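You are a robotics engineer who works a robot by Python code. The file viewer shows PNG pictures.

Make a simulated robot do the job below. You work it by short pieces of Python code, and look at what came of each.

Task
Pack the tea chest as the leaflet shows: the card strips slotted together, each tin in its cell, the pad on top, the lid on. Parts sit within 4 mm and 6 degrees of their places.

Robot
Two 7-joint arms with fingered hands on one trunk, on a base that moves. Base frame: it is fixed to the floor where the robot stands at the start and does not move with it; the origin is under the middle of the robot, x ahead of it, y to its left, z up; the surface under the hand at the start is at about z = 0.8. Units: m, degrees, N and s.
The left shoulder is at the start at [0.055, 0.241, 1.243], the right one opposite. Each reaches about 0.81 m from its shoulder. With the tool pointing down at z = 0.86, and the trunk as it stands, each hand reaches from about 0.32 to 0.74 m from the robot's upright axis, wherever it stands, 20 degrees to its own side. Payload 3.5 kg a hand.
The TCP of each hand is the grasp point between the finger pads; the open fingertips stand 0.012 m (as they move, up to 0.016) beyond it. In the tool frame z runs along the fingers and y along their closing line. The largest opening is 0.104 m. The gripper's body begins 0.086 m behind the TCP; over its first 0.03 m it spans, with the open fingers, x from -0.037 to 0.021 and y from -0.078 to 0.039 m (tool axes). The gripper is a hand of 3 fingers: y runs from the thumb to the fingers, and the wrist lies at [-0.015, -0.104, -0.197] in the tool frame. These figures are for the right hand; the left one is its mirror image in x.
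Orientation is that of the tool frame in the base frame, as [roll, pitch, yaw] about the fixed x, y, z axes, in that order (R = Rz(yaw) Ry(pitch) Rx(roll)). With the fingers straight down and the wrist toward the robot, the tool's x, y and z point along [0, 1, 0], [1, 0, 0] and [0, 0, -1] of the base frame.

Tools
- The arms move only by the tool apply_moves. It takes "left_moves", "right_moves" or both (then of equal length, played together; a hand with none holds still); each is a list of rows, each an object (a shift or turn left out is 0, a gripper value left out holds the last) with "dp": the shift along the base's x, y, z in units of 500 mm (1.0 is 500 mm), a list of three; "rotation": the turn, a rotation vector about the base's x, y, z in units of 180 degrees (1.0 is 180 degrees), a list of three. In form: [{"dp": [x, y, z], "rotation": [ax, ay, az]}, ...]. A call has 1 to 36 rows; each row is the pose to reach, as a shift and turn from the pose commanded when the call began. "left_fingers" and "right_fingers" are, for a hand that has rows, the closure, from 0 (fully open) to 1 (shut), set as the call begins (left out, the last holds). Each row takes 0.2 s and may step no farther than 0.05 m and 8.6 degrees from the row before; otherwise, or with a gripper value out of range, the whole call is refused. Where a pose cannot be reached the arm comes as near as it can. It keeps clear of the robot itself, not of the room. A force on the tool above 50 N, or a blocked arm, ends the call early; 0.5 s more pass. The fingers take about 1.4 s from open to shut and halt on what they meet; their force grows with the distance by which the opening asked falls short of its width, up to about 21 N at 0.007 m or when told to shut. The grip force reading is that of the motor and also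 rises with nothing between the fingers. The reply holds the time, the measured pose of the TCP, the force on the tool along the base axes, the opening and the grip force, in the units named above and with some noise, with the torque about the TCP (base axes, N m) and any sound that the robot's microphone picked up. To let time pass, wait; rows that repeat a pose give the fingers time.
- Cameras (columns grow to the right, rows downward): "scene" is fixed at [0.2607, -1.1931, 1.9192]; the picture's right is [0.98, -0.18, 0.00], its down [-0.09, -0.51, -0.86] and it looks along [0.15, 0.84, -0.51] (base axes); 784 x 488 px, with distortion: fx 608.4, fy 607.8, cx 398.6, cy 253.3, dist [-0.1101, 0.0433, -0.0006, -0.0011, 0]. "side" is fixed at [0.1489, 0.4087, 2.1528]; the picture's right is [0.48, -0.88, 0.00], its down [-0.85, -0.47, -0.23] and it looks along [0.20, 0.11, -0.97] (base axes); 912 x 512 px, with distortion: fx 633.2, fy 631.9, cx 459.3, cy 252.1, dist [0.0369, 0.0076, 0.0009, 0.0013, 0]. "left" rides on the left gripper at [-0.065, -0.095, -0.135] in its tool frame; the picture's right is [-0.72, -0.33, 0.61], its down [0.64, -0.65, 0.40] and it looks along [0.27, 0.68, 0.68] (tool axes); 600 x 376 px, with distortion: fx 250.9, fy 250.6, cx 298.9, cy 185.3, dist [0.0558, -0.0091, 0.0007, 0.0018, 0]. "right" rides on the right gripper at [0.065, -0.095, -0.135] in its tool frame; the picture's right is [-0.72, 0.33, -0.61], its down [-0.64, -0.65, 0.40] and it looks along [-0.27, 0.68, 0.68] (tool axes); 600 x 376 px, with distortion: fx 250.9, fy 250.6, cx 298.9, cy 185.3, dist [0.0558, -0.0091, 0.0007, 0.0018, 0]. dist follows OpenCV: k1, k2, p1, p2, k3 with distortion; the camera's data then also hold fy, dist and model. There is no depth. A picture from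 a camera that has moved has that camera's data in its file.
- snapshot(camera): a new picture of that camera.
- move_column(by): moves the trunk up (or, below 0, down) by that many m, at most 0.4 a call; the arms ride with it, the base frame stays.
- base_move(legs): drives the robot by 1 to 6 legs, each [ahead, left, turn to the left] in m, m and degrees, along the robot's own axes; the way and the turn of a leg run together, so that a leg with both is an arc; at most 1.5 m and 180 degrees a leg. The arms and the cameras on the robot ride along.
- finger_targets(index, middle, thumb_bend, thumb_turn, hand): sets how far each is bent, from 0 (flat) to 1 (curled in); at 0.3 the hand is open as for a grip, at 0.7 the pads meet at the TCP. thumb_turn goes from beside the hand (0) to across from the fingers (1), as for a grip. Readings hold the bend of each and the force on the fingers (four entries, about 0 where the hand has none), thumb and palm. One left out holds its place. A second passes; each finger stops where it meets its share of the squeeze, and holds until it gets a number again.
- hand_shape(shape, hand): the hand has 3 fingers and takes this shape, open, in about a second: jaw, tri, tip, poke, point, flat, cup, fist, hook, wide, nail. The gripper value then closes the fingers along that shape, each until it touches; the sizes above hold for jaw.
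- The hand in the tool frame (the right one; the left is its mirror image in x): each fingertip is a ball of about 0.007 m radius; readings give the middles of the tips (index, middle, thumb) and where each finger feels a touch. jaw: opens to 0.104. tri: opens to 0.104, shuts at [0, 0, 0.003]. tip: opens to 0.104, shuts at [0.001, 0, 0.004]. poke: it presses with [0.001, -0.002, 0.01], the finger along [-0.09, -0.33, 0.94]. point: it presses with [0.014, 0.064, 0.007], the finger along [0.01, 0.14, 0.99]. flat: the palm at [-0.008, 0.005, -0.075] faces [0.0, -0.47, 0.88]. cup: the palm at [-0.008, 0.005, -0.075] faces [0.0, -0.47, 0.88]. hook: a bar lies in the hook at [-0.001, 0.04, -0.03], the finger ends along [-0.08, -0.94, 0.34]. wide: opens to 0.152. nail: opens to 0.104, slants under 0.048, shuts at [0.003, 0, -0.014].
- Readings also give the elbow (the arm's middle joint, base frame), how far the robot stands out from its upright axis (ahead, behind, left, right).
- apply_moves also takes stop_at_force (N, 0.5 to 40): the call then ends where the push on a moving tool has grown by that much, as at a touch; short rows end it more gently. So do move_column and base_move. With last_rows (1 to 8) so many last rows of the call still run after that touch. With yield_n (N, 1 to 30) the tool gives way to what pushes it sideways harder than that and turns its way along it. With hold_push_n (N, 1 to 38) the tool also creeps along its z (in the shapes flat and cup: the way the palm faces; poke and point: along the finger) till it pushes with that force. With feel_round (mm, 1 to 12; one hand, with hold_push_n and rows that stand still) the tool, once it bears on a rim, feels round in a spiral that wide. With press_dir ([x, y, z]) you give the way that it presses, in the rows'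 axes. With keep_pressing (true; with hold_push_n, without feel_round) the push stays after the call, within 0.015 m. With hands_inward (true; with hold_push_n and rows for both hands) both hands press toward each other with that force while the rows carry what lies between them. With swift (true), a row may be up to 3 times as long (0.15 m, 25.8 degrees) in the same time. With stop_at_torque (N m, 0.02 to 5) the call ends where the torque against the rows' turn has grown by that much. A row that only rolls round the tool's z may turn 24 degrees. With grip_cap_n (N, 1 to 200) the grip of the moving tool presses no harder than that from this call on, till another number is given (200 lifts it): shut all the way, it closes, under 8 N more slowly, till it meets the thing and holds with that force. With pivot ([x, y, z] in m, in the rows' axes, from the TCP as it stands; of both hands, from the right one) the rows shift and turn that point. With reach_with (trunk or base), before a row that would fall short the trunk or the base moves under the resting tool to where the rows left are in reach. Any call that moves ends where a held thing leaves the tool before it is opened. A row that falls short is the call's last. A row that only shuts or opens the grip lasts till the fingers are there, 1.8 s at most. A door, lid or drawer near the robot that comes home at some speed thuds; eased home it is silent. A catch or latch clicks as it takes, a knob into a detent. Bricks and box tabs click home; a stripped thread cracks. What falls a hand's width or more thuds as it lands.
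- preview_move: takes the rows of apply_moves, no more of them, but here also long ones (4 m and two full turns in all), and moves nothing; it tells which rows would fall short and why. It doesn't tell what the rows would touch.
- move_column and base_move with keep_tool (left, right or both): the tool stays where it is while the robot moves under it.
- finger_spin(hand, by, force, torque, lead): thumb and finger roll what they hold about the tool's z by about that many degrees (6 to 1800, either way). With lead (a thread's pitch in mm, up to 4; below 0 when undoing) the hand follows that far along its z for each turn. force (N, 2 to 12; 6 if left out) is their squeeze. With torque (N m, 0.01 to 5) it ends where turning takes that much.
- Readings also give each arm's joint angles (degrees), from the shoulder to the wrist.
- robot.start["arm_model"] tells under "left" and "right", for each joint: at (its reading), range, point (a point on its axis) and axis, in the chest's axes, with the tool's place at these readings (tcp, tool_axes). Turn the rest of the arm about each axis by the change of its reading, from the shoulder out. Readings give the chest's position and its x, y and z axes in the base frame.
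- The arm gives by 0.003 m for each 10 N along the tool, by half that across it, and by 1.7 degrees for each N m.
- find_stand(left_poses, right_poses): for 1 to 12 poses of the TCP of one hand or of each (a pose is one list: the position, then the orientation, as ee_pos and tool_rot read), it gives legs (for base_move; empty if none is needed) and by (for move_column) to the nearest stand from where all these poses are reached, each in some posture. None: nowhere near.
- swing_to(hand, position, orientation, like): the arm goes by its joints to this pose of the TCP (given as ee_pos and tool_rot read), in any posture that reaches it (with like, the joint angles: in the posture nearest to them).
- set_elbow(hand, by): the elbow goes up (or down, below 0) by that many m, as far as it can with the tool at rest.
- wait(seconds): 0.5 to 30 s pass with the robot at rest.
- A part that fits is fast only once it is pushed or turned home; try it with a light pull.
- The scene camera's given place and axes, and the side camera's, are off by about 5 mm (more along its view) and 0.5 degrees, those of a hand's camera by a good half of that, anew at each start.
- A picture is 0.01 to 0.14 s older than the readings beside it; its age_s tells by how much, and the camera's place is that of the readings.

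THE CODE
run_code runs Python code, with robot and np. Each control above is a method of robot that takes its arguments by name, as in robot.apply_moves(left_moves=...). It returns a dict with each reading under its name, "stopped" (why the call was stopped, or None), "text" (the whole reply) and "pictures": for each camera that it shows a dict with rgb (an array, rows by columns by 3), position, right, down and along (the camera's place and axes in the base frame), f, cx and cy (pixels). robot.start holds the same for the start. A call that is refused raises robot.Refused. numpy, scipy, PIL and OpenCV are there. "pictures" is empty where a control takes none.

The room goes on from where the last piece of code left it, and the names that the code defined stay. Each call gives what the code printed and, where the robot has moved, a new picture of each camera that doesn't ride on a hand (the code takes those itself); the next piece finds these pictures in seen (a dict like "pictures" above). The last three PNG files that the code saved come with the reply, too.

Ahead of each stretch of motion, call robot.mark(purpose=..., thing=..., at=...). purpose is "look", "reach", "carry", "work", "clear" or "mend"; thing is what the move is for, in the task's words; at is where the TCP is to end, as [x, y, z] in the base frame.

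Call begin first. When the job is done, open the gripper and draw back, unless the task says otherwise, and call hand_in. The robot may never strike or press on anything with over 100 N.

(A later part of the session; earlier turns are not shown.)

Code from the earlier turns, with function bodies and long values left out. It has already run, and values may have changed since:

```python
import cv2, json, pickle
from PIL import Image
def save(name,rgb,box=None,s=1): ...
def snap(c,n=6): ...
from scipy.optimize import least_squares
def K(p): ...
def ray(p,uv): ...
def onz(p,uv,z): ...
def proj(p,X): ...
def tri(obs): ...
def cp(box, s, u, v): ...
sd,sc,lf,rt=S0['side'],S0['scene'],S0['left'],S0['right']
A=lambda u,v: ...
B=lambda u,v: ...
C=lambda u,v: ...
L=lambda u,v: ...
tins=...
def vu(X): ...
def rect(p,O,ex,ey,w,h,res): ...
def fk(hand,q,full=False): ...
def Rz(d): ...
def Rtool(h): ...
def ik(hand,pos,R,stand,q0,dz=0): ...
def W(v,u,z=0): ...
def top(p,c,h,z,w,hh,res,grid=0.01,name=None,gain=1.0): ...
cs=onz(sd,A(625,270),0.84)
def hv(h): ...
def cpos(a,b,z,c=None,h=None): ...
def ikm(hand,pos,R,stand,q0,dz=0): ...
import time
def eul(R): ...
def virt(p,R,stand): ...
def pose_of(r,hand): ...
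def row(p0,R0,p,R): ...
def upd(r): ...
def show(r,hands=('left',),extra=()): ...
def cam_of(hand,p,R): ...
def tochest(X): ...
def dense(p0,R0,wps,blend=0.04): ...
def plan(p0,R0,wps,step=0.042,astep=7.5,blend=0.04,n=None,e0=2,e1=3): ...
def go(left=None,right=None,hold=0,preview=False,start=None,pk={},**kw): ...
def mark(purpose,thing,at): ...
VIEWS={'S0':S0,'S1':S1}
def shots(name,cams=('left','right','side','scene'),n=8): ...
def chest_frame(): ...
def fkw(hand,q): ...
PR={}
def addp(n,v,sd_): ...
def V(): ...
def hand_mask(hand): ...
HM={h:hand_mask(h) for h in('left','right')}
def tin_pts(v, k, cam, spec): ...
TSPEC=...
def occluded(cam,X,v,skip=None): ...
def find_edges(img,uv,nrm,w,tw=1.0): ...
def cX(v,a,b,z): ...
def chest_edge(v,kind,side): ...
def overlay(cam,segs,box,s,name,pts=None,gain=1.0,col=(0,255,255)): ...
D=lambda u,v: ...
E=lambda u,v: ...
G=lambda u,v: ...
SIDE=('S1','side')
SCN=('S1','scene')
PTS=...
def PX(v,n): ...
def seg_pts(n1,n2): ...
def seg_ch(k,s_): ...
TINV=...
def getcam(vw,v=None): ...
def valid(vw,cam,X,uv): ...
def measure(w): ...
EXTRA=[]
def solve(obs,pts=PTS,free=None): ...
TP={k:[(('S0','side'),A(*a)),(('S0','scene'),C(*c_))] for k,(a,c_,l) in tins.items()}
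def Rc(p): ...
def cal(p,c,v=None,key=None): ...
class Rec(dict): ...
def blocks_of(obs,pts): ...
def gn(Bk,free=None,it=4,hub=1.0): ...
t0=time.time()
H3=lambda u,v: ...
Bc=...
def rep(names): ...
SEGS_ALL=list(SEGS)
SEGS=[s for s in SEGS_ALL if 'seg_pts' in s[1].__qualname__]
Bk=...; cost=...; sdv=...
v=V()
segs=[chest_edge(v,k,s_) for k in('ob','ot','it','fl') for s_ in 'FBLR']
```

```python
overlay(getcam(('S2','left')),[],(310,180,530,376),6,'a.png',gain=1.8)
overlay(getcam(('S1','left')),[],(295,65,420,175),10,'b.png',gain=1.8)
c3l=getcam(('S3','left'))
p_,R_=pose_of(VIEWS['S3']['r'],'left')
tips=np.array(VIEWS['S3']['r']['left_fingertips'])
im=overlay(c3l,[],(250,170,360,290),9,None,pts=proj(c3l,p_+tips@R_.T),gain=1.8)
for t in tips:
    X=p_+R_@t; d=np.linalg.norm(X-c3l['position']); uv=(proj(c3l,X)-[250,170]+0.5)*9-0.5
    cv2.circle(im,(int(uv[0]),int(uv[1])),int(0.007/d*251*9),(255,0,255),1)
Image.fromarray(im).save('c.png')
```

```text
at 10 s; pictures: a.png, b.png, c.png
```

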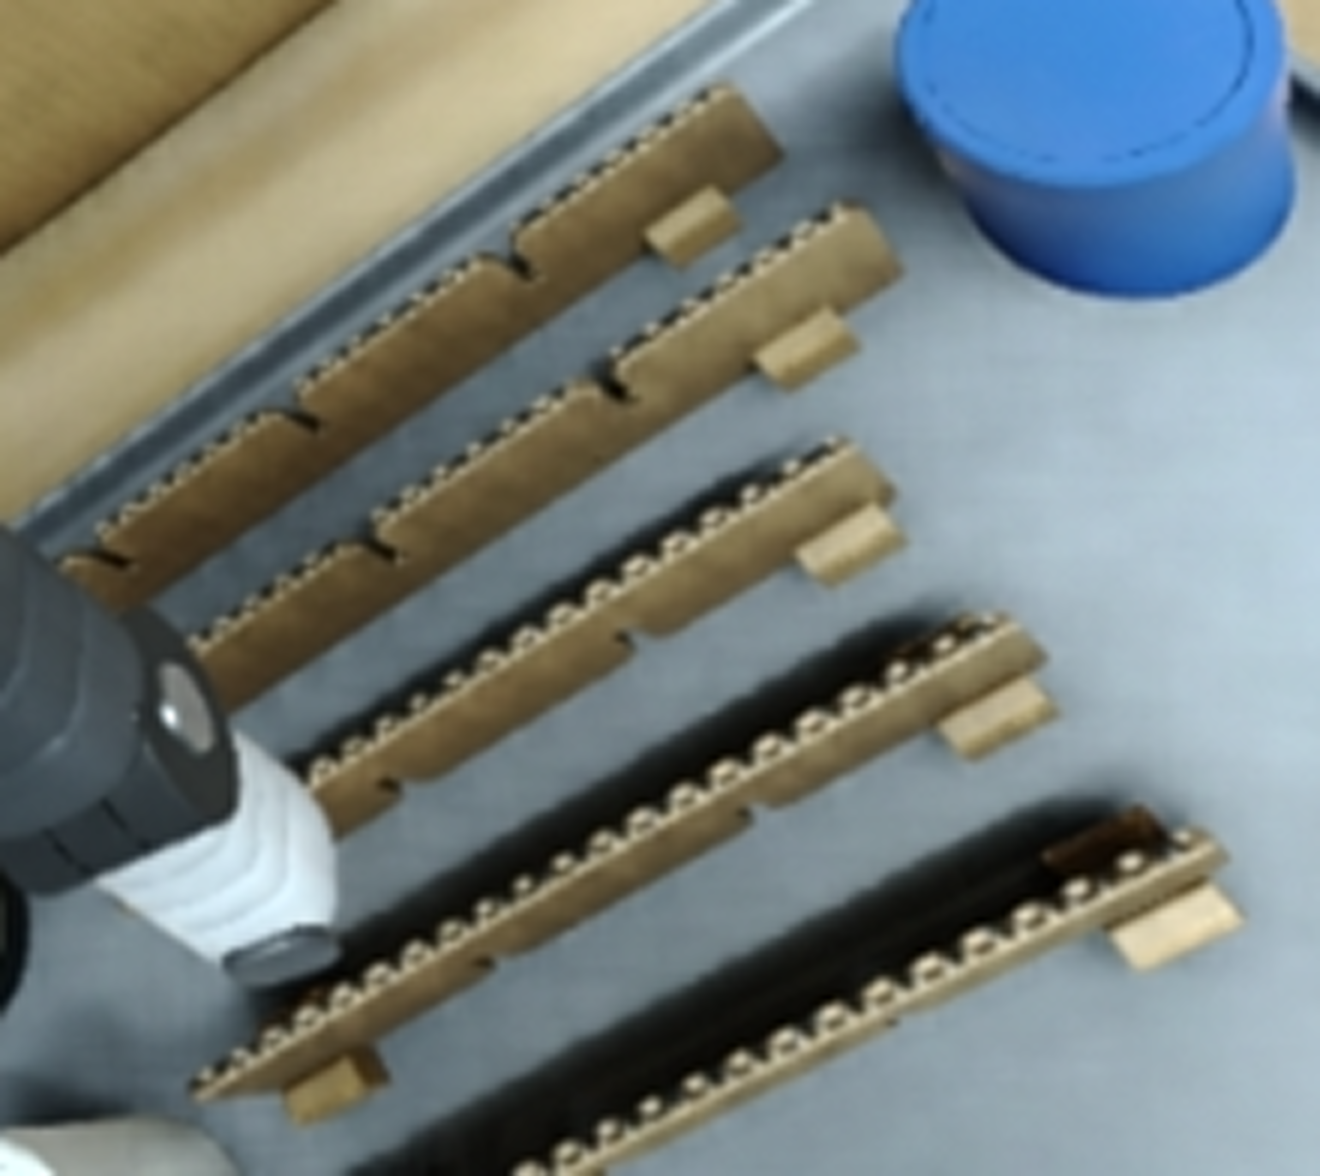

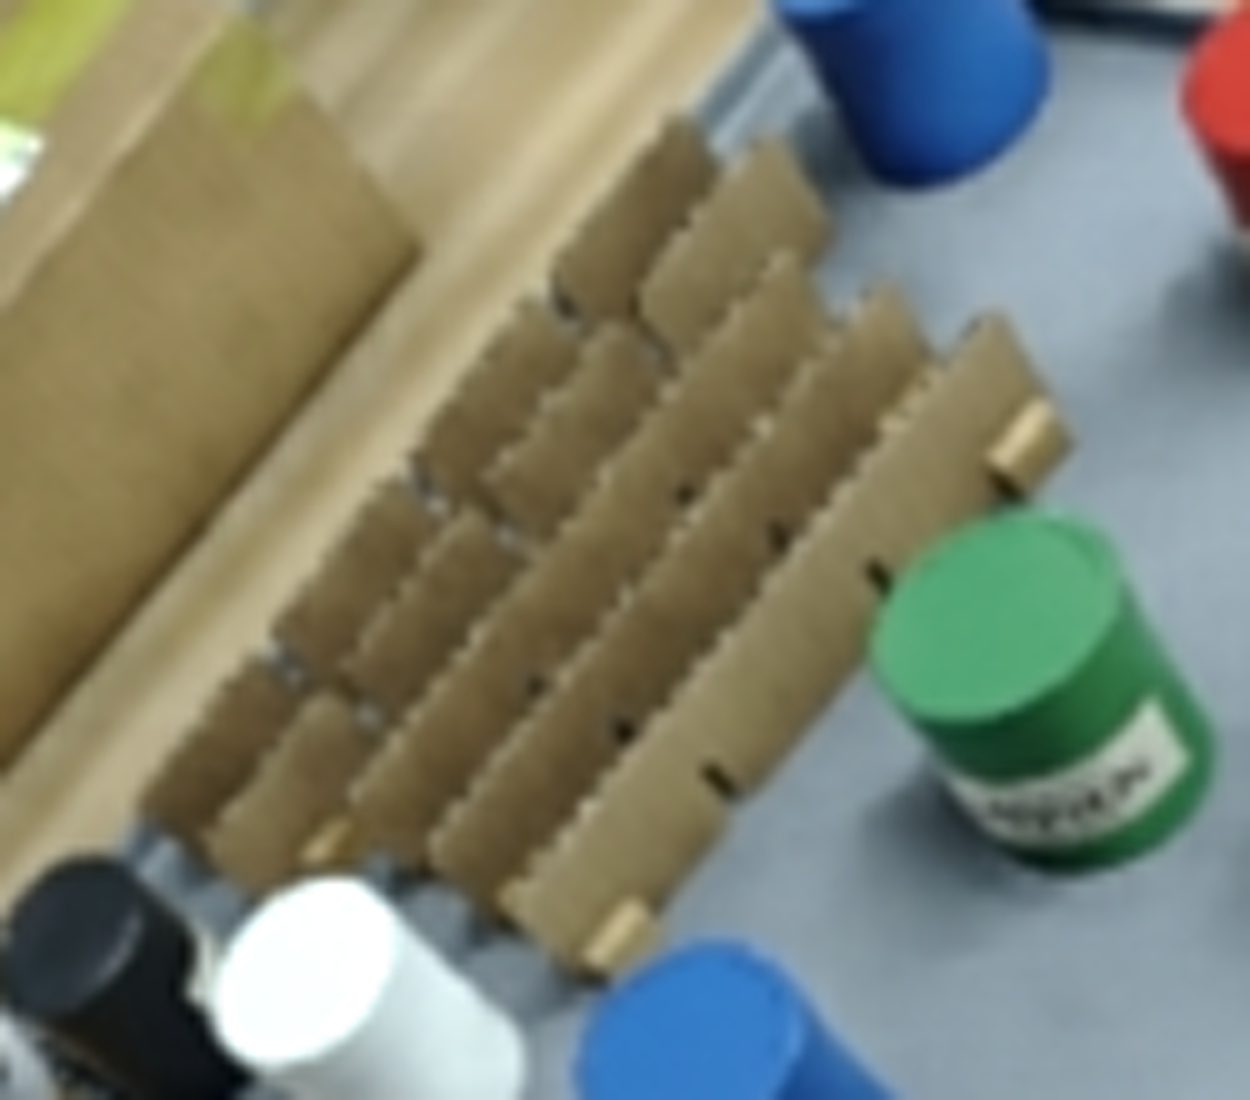

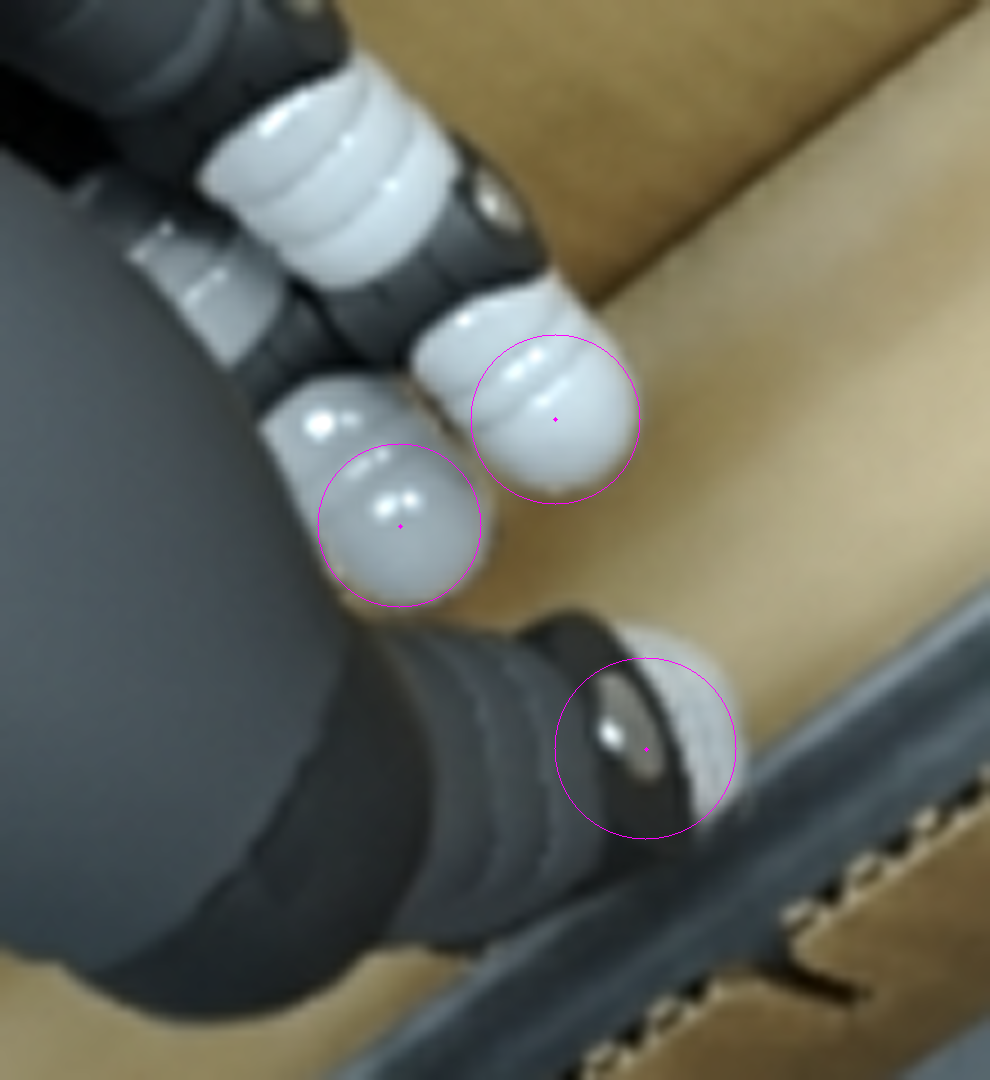

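```python
for i,n in enumerate(['L1','L2','S1','S2','S3']):
    X=cpos(-0.006,0.060-0.031*i,0.84,cs,20.8)
    addp(n+'x',X[0]-0.008,0.02); addp(n+'y',X[1]-0.003,0.02); addp(n+'h',22.3,2); addp(n+'l',0,2)
addp('s_top',0.842,0.01); addp('s_bot',0.804,0.005); addp('s_LL',0.107,0.01); addp('s_SL',0.079,0.01); addp('s_p',0.055,0.005); addp('s_mid',0.823,0.01); addp('s_mid2',0.823,0.01); addp('s_t',0.003,0.0004)
def sX(v,n,a,z,face=-1):
    h=v[n+'h']; return np.array([v[n+'x'],v[n+'y'],0])+hv(h-90)*a+hv(h)*(face*v['s_t']/2+np.tan(np.radians(v[n+'l']))*(z-v['s_top']+0.01))+np.array([0,0,z])
def sP(v,n,kind):
    HL=v['s_LL'] if n[0]=='L' else v['s_SL']
    if kind=='TR': return sX(v,n,HL,v['s_top'])
    if kind=='TL': return sX(v,n,-HL,v['s_top'])
    if kind=='BR': return sX(v,n,HL,v['s_bot'])
    if kind=='BL': return sX(v,n,-HL,v['s_bot'])
    if kind=='TRc': return sX(v,n,HL,v['s_top'],0)
    if kind=='TLc': return sX(v,n,-HL,v['s_top'],0)
    return sX(v,n,kind*v['s_p'],v['s_mid'] if n[0]=='L' else v['s_mid2'])
a3=lambda u,v:cp((230,180),4,u,v); a2=lambda u,v:cp((310,180),6,u,v); a1=lambda u,v:cp((295,65),10,u,v)
V3,V2,V1,VS=('S3','left'),('S2','left'),('S1','left'),('S0','side')
def fromtop(u,v): return proj(sd,cpos((u-600)*0.00025,(480-v)*0.00025,0.84,cs,20.8))
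SO=[('L1',V3,'TR',a3(897,65)),('L1',V3,'BR',a3(936,129)),('L1',V3,'TL',a3(72,642)),('L1',V3,1,a3(678,256)),('L1',V3,0,a3(461,404)),('L1',V3,-1,a3(276,534)),
('L2',V3,'TR',a3(1056,203)),('L2',V3,'BR',a3(1081,261)),('L2',V3,1,a3(784,400)),('L2',V3,0,a3(533,555)),('L2',V3,-1,a3(328,689)),('S1',V3,'TR',a3(1062,491)),('S1',V3,'BR',a3(1087,520)),('S1',V3,0.5,a3(782,672)),
('L1',V2,'TR',a2(731,92)),('L1',V2,'BR',a2(784,153)),('L1',V2,1,a2(530,274)),('L1',V2,0,a2(319,427)),('L1',V2,-1,a2(127,563)),
('L2',V2,'TR',a2(865,210)),('L2',V2,'BR',a2(905,268)),('L2',V2,1,a2(627,398)),('L2',V2,0,a2(396,558)),
('S1',V2,'TR',a2(850,444)),('S1',V2,'BR',a2(899,491)),('S1',V2,0.5,a2(620,638)),('S1',V2,-0.5,a2(385,785)),
('S2',V2,'TR',a2(1010,620)),('S2',V2,'BR',a2(1049,657)),('S2',V2,'TL',a2(198,1100)),('S2',V2,0.5,a2(740,813)),('S2',V2,-0.5,a2(478,962)),
('S3',V2,'TR',a2(1206,838)),('S3',V2,'BR',a2(1229,857)),
('L1',V1,'TR',a1(682,112)),('L1',V1,'TL',a1(137,815)),('L2',V1,'TR',a1(778,135)),('L2',V1,'TL',a1(205,848)),('S1',V1,'TR',a1(788,248)),('S1',V1,'TL',a1(347,812)),('S2',V1,'TR',a1(890,282)),('S2',V1,'TL',a1(428,852)),('S3',V1,'TR',a1(995,310)),('S3',V1,'TL',a1(502,900)),
('S1',V1,0.5,a1(680,488)),('S1',V1,-0.5,a1(531,682)),('S2',V1,0.5,a1(774,532)),('S2',V1,-0.5,a1(616,722)),('S3',V1,0.5,a1(870,565)),('S3',V1,-0.5,a1(706,768)),
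('L1',VS,'TLc',fromtop(140,243)),('L1',VS,'TRc',fromtop(1005,231)),('L2',VS,'TLc',fromtop(140,368)),('L2',VS,'TRc',fromtop(1005,356)),
('S1',VS,'TLc',fromtop(254,492)),('S1',VS,'TRc',fromtop(900,482)),('S2',VS,'TLc',fromtop(255,617)),('S2',VS,'TRc',fromtop(900,608)),('S3',VS,'TLc',fromtop(257,742)),('S3',VS,'TRc',fromtop(902,733))]
Bs=[(lambda v,n=n,vw=vw,k=k,uv=uv:(proj(getcam(vw,v),sP(v,n,k))-uv)/0.6,(n,vw,k)) for n,vw,k,uv in SO]
SN=[n for n in PR if n[:2] in('L1','L2','s_') or (n[:2] in('S1','S2','S3') and len(n)==3)]
sd2,cost=gn(Bs,SN,it=8); sdv.update(sd2); print(cost); rep(SN)
v=V()
for f,tag in Bs:
    r_=f(v)*0.6
    if abs(r_).max()>0.9: print(tag,r_.round(1))
def strip_segs(v,n): return [(sP(v,n,a),sP(v,n,b)) for a,b in[('TL','TR'),('BL','BR'),('TL','BL'),('TR','BR')]]
overlay(c3l,sum([strip_segs(v,n) for n in['L1','L2','S1']],[]),(230,180,540,376),4,'c.png',gain=1.8);
```

```text
20.951328976160944
L1x 0.4246±0.0003; L1y 1.0757±0.0004; L1h 21.6127±0.1450; L1l 1.1255±1.0377; L2x 0.3958±0.0003; L2y 1.0639±0.0003; L2h 21.8030±0.1560; L2l 1.1473±0.8282; S1x 0.3672±0.0003; S1y 1.0528±0.0003; S1h 22.2169±0.2598; S1l 1.7895±0.6506; S2x 0.3390±0.0003; S2y 1.0416±0.0003; S2h 22.1553±0.2035; S2l 1.6398±0.9031; S3x 0.3110±0.0006; S3y 1.0305±0.0004; S3h 21.7499±0.4259; S3l 1.3310±0.8088; s_top 0.8426±0.0005; s_bot 0.8096±0.0013; s_LL 0.1070±0.0003; s_SL 0.0799±0.0002; s_p 0.0549±0.0003; s_mid 0.8274±0.0008; s_mid2 0.8221±0.0007; s_t 0.0030±0.0004
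('L1', ('S3', 'left'), 1) [-1.   0.2]
('S1', ('S3', 'left'), 0.5) [-1.3 -0.5]
('L1', ('S2', 'left'), 'TR') [ 1.3 -0.4]
('L2', ('S2', 'left'), 1) [1.2 0.7]
('S2', ('S2', 'left'), 'TL') [-0.9  0.2]
('L1', ('S1', 'left'), 'TL') [ 0.3 -0.9]
('S3', ('S1', 'left'), 'TL') [0.6 1.1]
at 10 s; pictures: c.png
```

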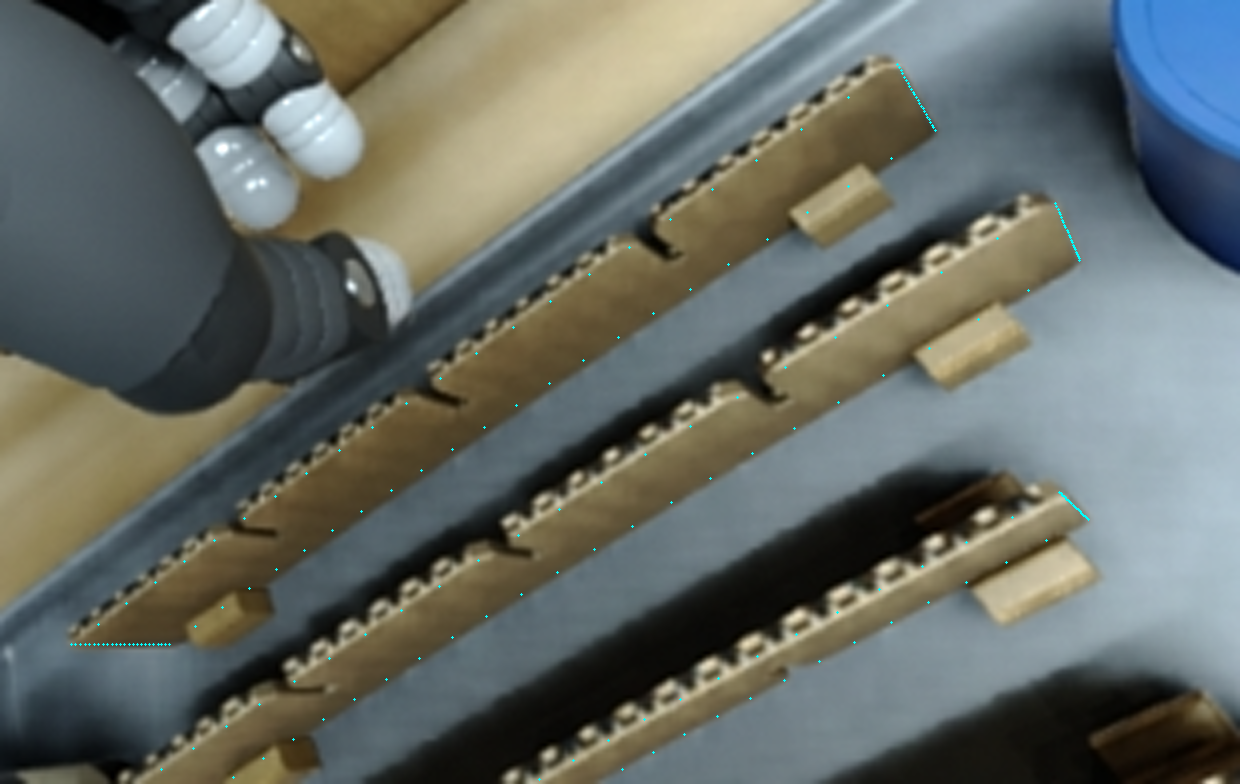

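```python
def plane_view(cam,O,ex,ey,w,h,res,gain=1.0,grid=0.01):
    """O = centre, ex = right, ey = up"""
    im=np.ascontiguousarray(np.clip(rect(cam,O-ex*w/2+ey*h/2,ex,-ey,w,h,res)*gain,0,255).astype(np.uint8))
    ov=im.copy()
    for k in range(-int(w/2/grid),int(w/2/grid)+1):
        x=int(round((w/2+k*grid)/res)); cv2.line(ov,(x,0),(x,im.shape[0]),(255,255,0) if k==0 else (0,255,255),1)
    for k in range(-int(h/2/grid),int(h/2/grid)+1):
        y=int(round((h/2-k*grid)/res)); cv2.line(ov,(0,y),(im.shape[1],y),(255,255,0) if k==0 else (0,255,255),1)
    return cv2.addWeighted(ov,0.3,im,0.7,0)
a=plane_view(getcam(('S3','right')),p_,R_[:,1],-R_[:,2],0.2,0.2,0.0003,1.3)
b=plane_view(getcam(('S3','scene')),p_,R_[:,1],-R_[:,2],0.2,0.2,0.0003,1.3)
Image.fromarray(np.hstack([a,b])).save('a.png')
Image.fromarray(plane_view(c3l,p_,R_[:,1],-R_[:,2],0.14,0.14,0.00015,1.8)).save('b.png')
```

```text
at 10 s; pictures: a.png, b.png
```

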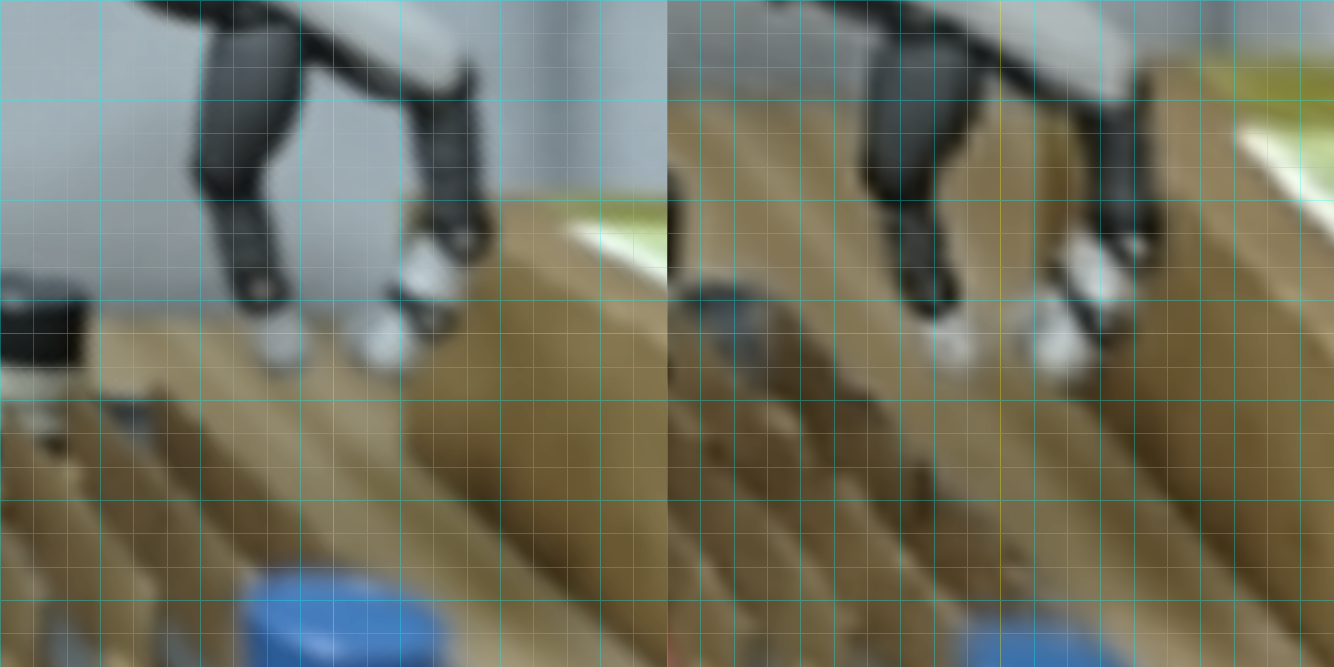

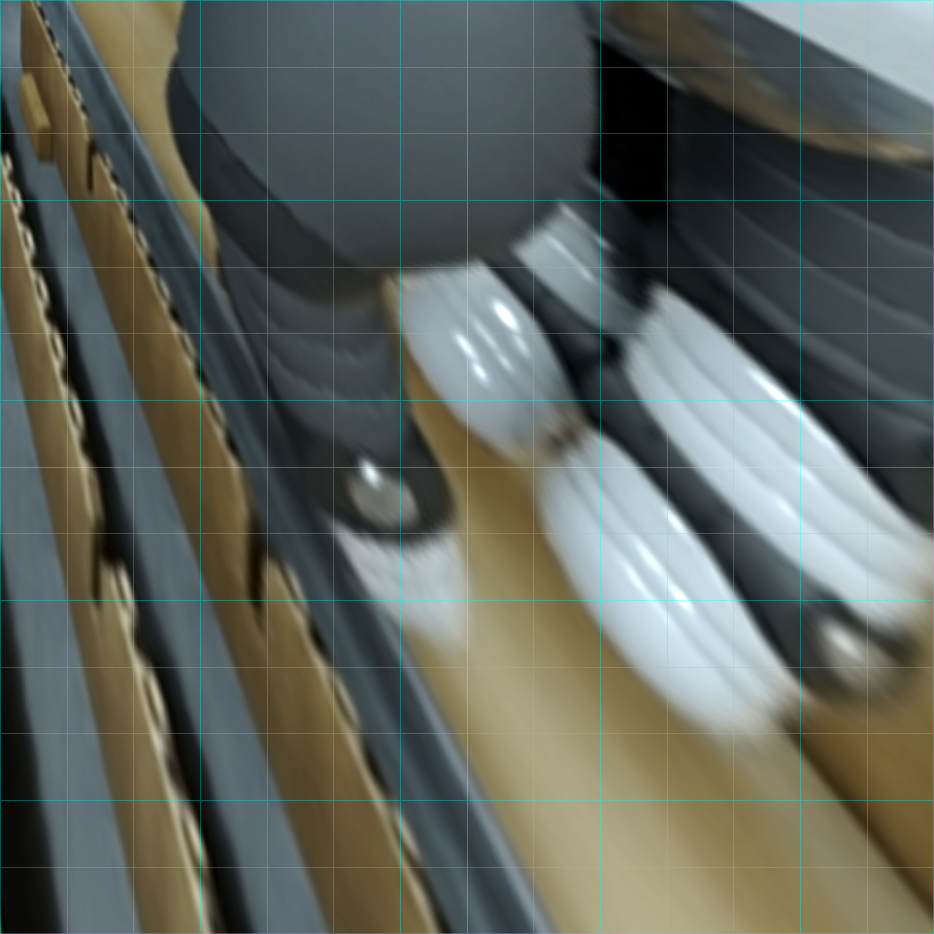

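```python
v=V()
def grasp_pose(n,a,depth=0.006):
    v=V(); X=sX(v,n,a,v['s_top']-depth,0); return X,Rtool(v[n+'h'])
g,Rg=grasp_pose('L1',-0.018)
mark('reach','long card strip',g)
r=go(left=[(g+[0,0,0.022],Rg),(g,Rg)],left_fingers=0.895,pk=dict(step=0.02,blend=0.012))
show(r,('left',),('left_fingertips',)); print(g)
S=shots('S4',('left','right'))
c=getcam(('S4','left'))
overlay(c,sum([strip_segs(v,n) for n in['L1','L2']],[]),(180,110,520,376),4,'a.png',gain=1.8);
```

```text
t 11.4 stopped: None
  left [0.4183, 1.092, 0.8368] [-180.0, 0.0, 111.6] F [-0.6, 0.6, 0.7] T [0.02, 0.0, 0.04] w 0.0098 gf 0.0 ff [0.0, 0.1, 0.0, 0.0, 0.1, 0.0]
   q [41.9, 30.2, 4.5, 50.6, 26.5, -55.5, -9.1] elb [0.0754, 0.9209, 1.0496]
  # left_fingertips: [[-0.0065, 0.012, 0.004], [0.0106, 0.0118, 0.0043], [-0.0004, -0.0121, 0.0023]]
  # left joints allow a turn about the tool's z of: [20.0, -70.0]
[0.418  1.0924 0.8366]
at 11 s; pictures: scene, side, a.png
```

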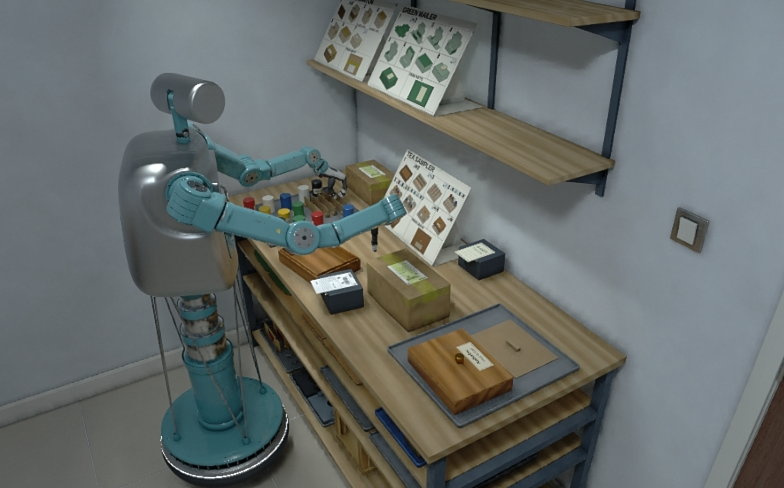

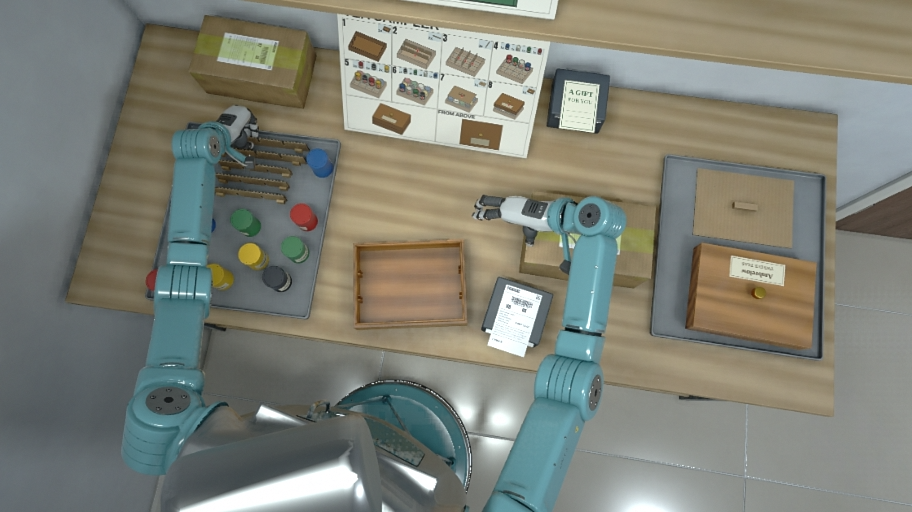

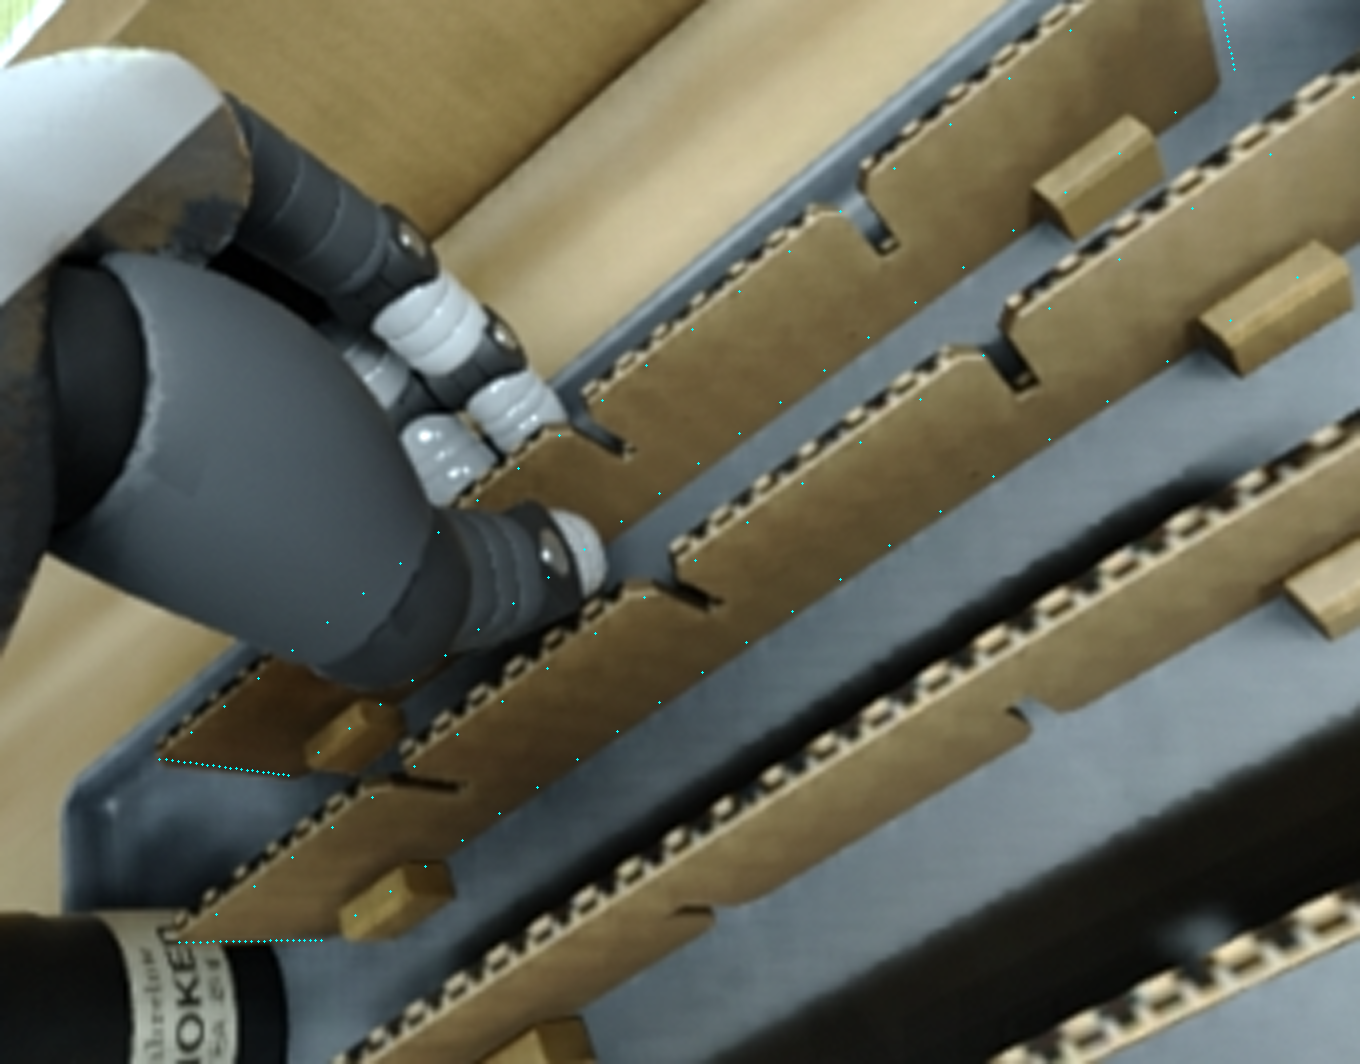

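```python
def still(hand,n=1,**kw): return upd(robot.apply_moves(**{hand+'_moves':[{'dp':[0,0,0]}]*n},**kw))
r=still('left',1,left_fingers=1.0,grip_cap_n=12)
show(r,('left',),('left_fingertips',))
S=shots('S5',('left','right'))
overlay(getcam(('S5','left')),[],(200,85,520,376),4,'a.png',gain=1.8);
overlay(getcam(('S4','left')),[],(330,85,530,235),7,'b.png',gain=1.8);
```

```text
t 12.3 stopped: None
  left [0.4179, 1.0906, 0.8382] [180.0, 0.0, 111.6] F [0.9, -0.1, -0.4] T [0.01, -0.05, 0.0] w 0.0 gf 12.0 ff [6.3, 2.0, 0.0, 0.0, 7.3, 0.1]
   q [41.9, 30.2, 4.5, 50.6, 26.5, -55.5, -9.0] elb [0.0754, 0.9209, 1.0496]
  # left_fingertips: [[-0.0066, 0.0052, 0.0045], [0.0107, 0.006, 0.0026], [-0.0003, -0.0083, 0.0032]]
  # left joints allow a turn about the tool's z of: [20.0, -70.0]
at 12 s; pictures: scene, side, a.png, b.png
```

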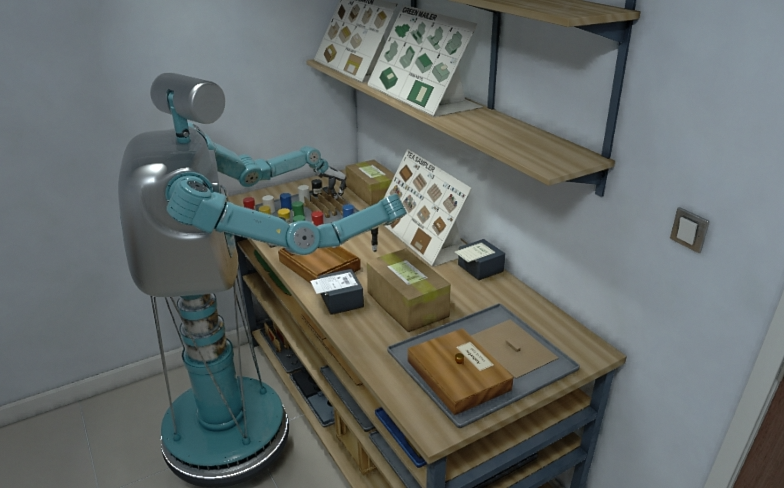

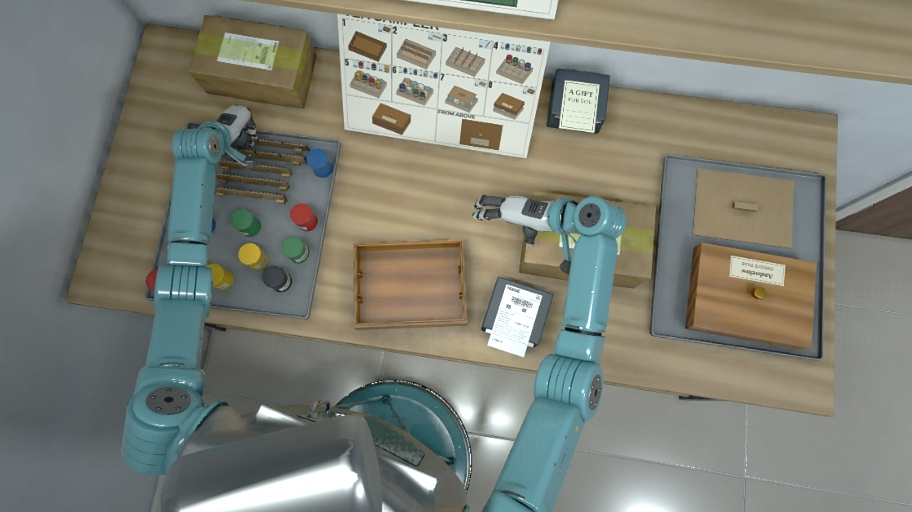

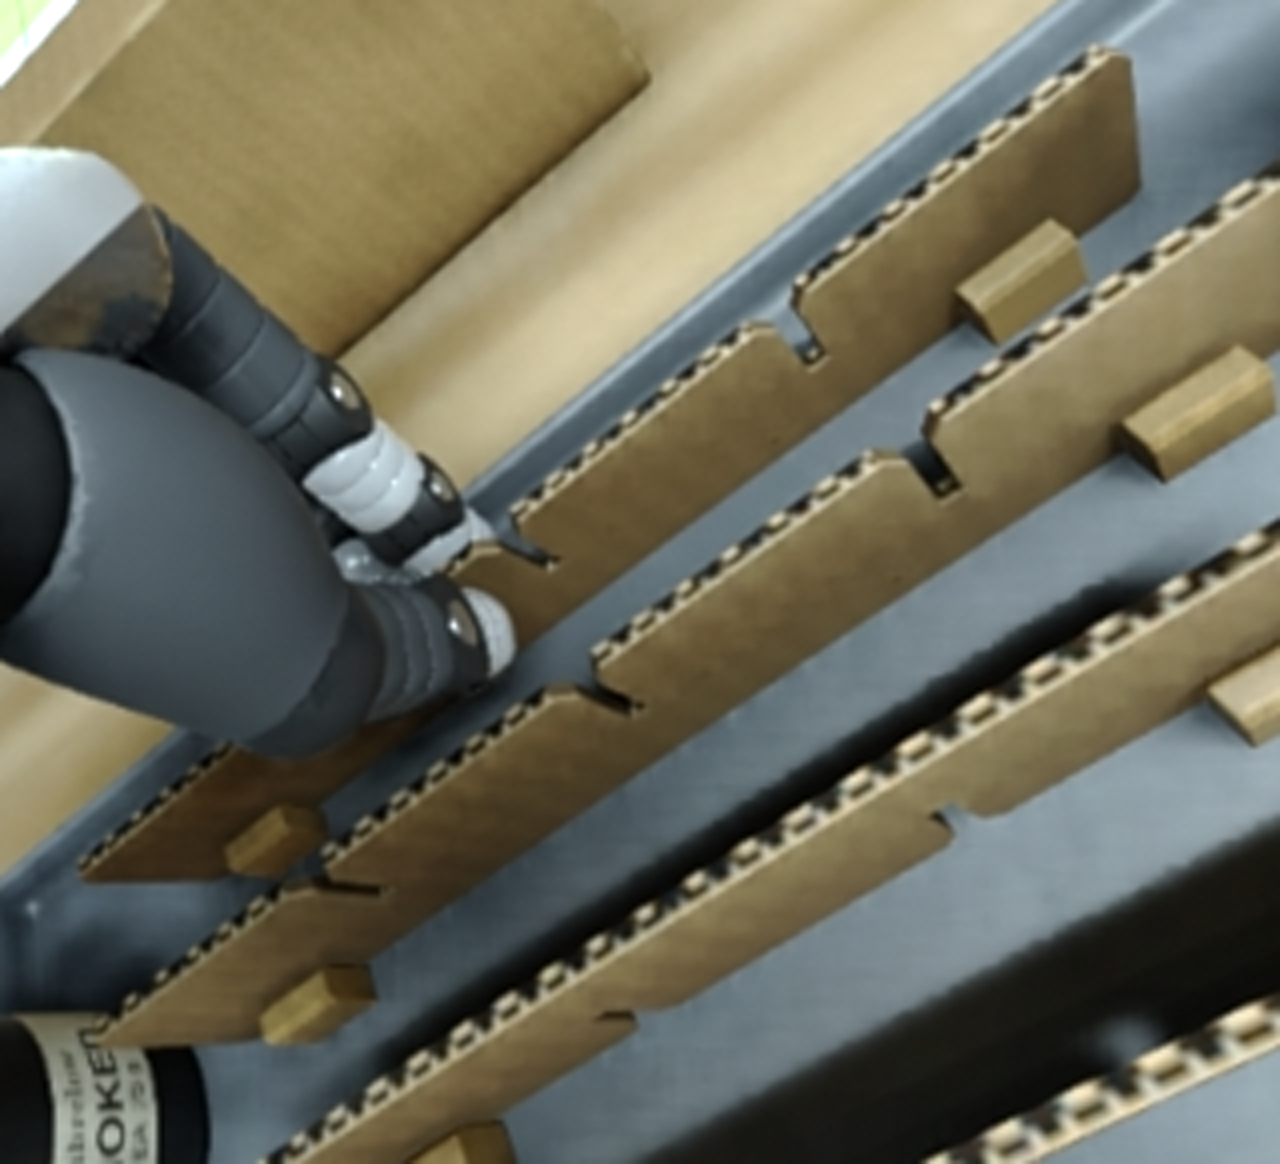

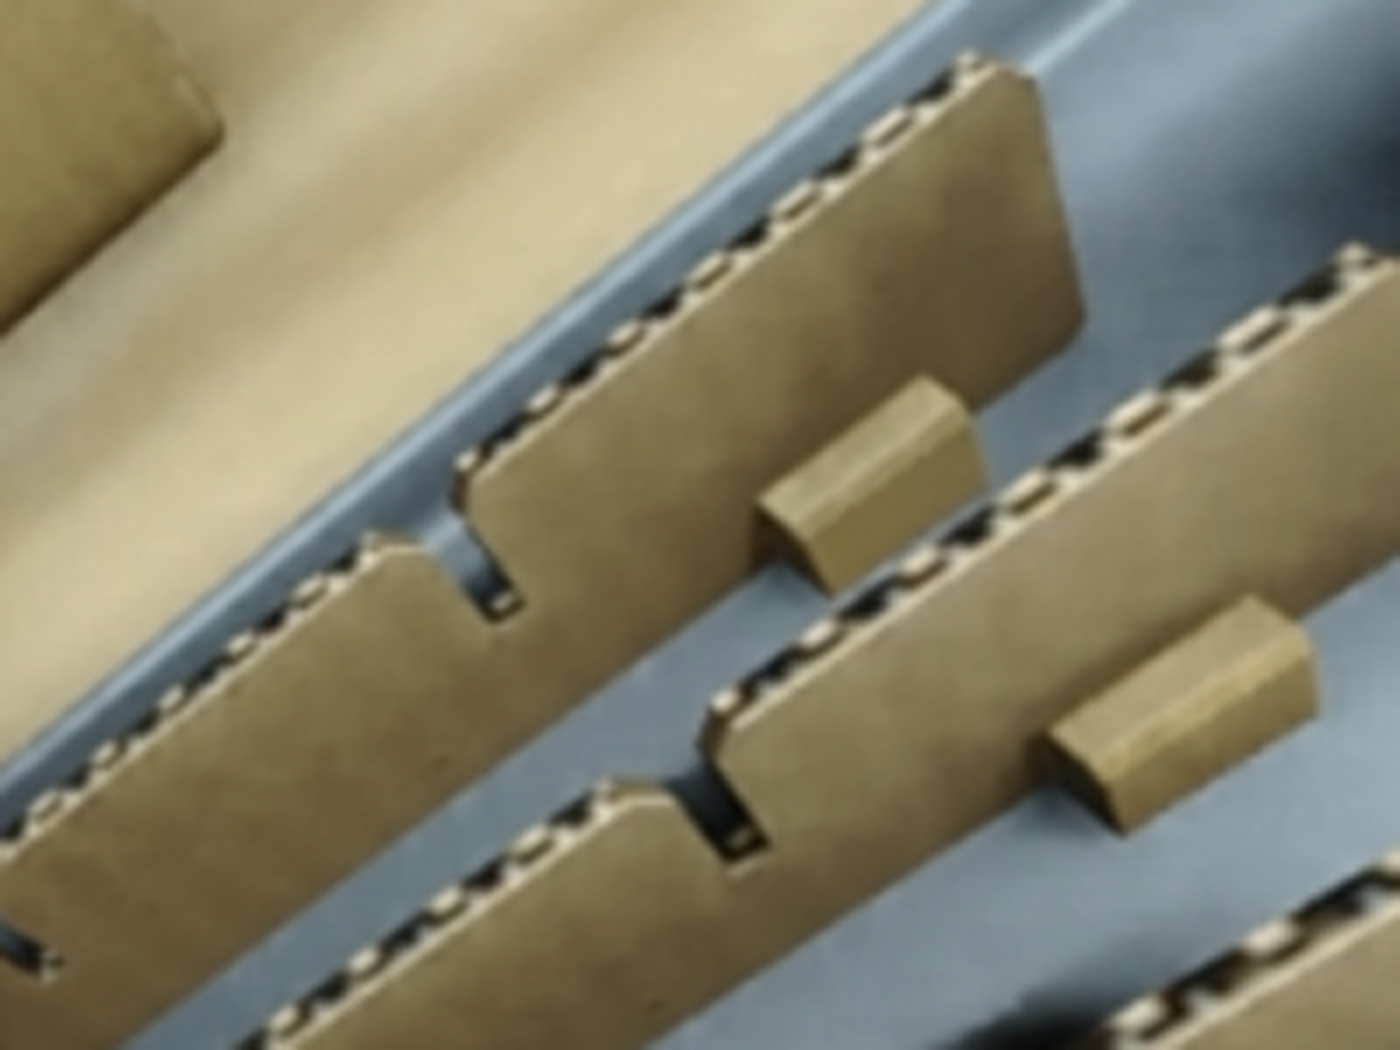

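```python
ps=[robot.snapshot(camera='left') for i in range(8)]
for x in ps: print(x['pictures']['left']['position'],x['pictures']['left']['along'],x['pictures']['left']['age_s'])
print(ps[0]['text'],ps[0]['taken'])
for k in ['S0','S1','S2','S3','S4','S5']:
    p,R=pose_of(VIEWS[k]['r'],'left'); c=VIEWS[k]['left']
    print(k,R.T@(c['position']-p),c['position'],(Rc(c)@R)[2])
```

```text
[0.3535 0.9978 0.9726] [ 0.5363  0.5026 -0.6781] 0.032
[0.3535 0.9978 0.9726] [ 0.5363  0.5026 -0.6781] 0.032
[0.3535 0.9978 0.9726] [ 0.5363  0.5026 -0.6781] 0.032
[0.3535 0.9978 0.9726] [ 0.5363  0.5026 -0.6781] 0.032
[0.3535 0.9978 0.9726] [ 0.5363  0.5026 -0.6781] 0.032
[0.3535 0.9978 0.9726] [ 0.5363  0.5026 -0.6781] 0.032
[0.3535 0.9978 0.9726] [ 0.5363  0.5026 -0.6781] 0.032
[0.3535 0.9978 0.9726] [ 0.5363  0.5026 -0.6781] 0.032
taken 
S0 [-0.0636 -0.0939 -0.1369] [0.0737 0.5129 1.2557] [0.2672 0.6846 0.6782]
S1 [-0.0637 -0.0943 -0.1355] [-0.097   1.0194  1.2549] [0.2683 0.6836 0.6788]
S2 [-0.0645 -0.0935 -0.1347] [0.3244 0.9433 1.1337] [0.2685 0.6828 0.6794]
S3 [-0.0647 -0.0946 -0.1364] [0.3786 0.9675 1.0316] [0.27   0.6833 0.6784]
S4 [-0.0635 -0.0954 -0.1356] [0.353  0.9978 0.9724] [0.2693 0.6833 0.6786]
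S5 [-0.0626 -0.094  -0.1344] [0.3535 0.9978 0.9726] [0.2699 0.6836 0.6781]
at 12 s; pictures: none, as the robot has not moved
```

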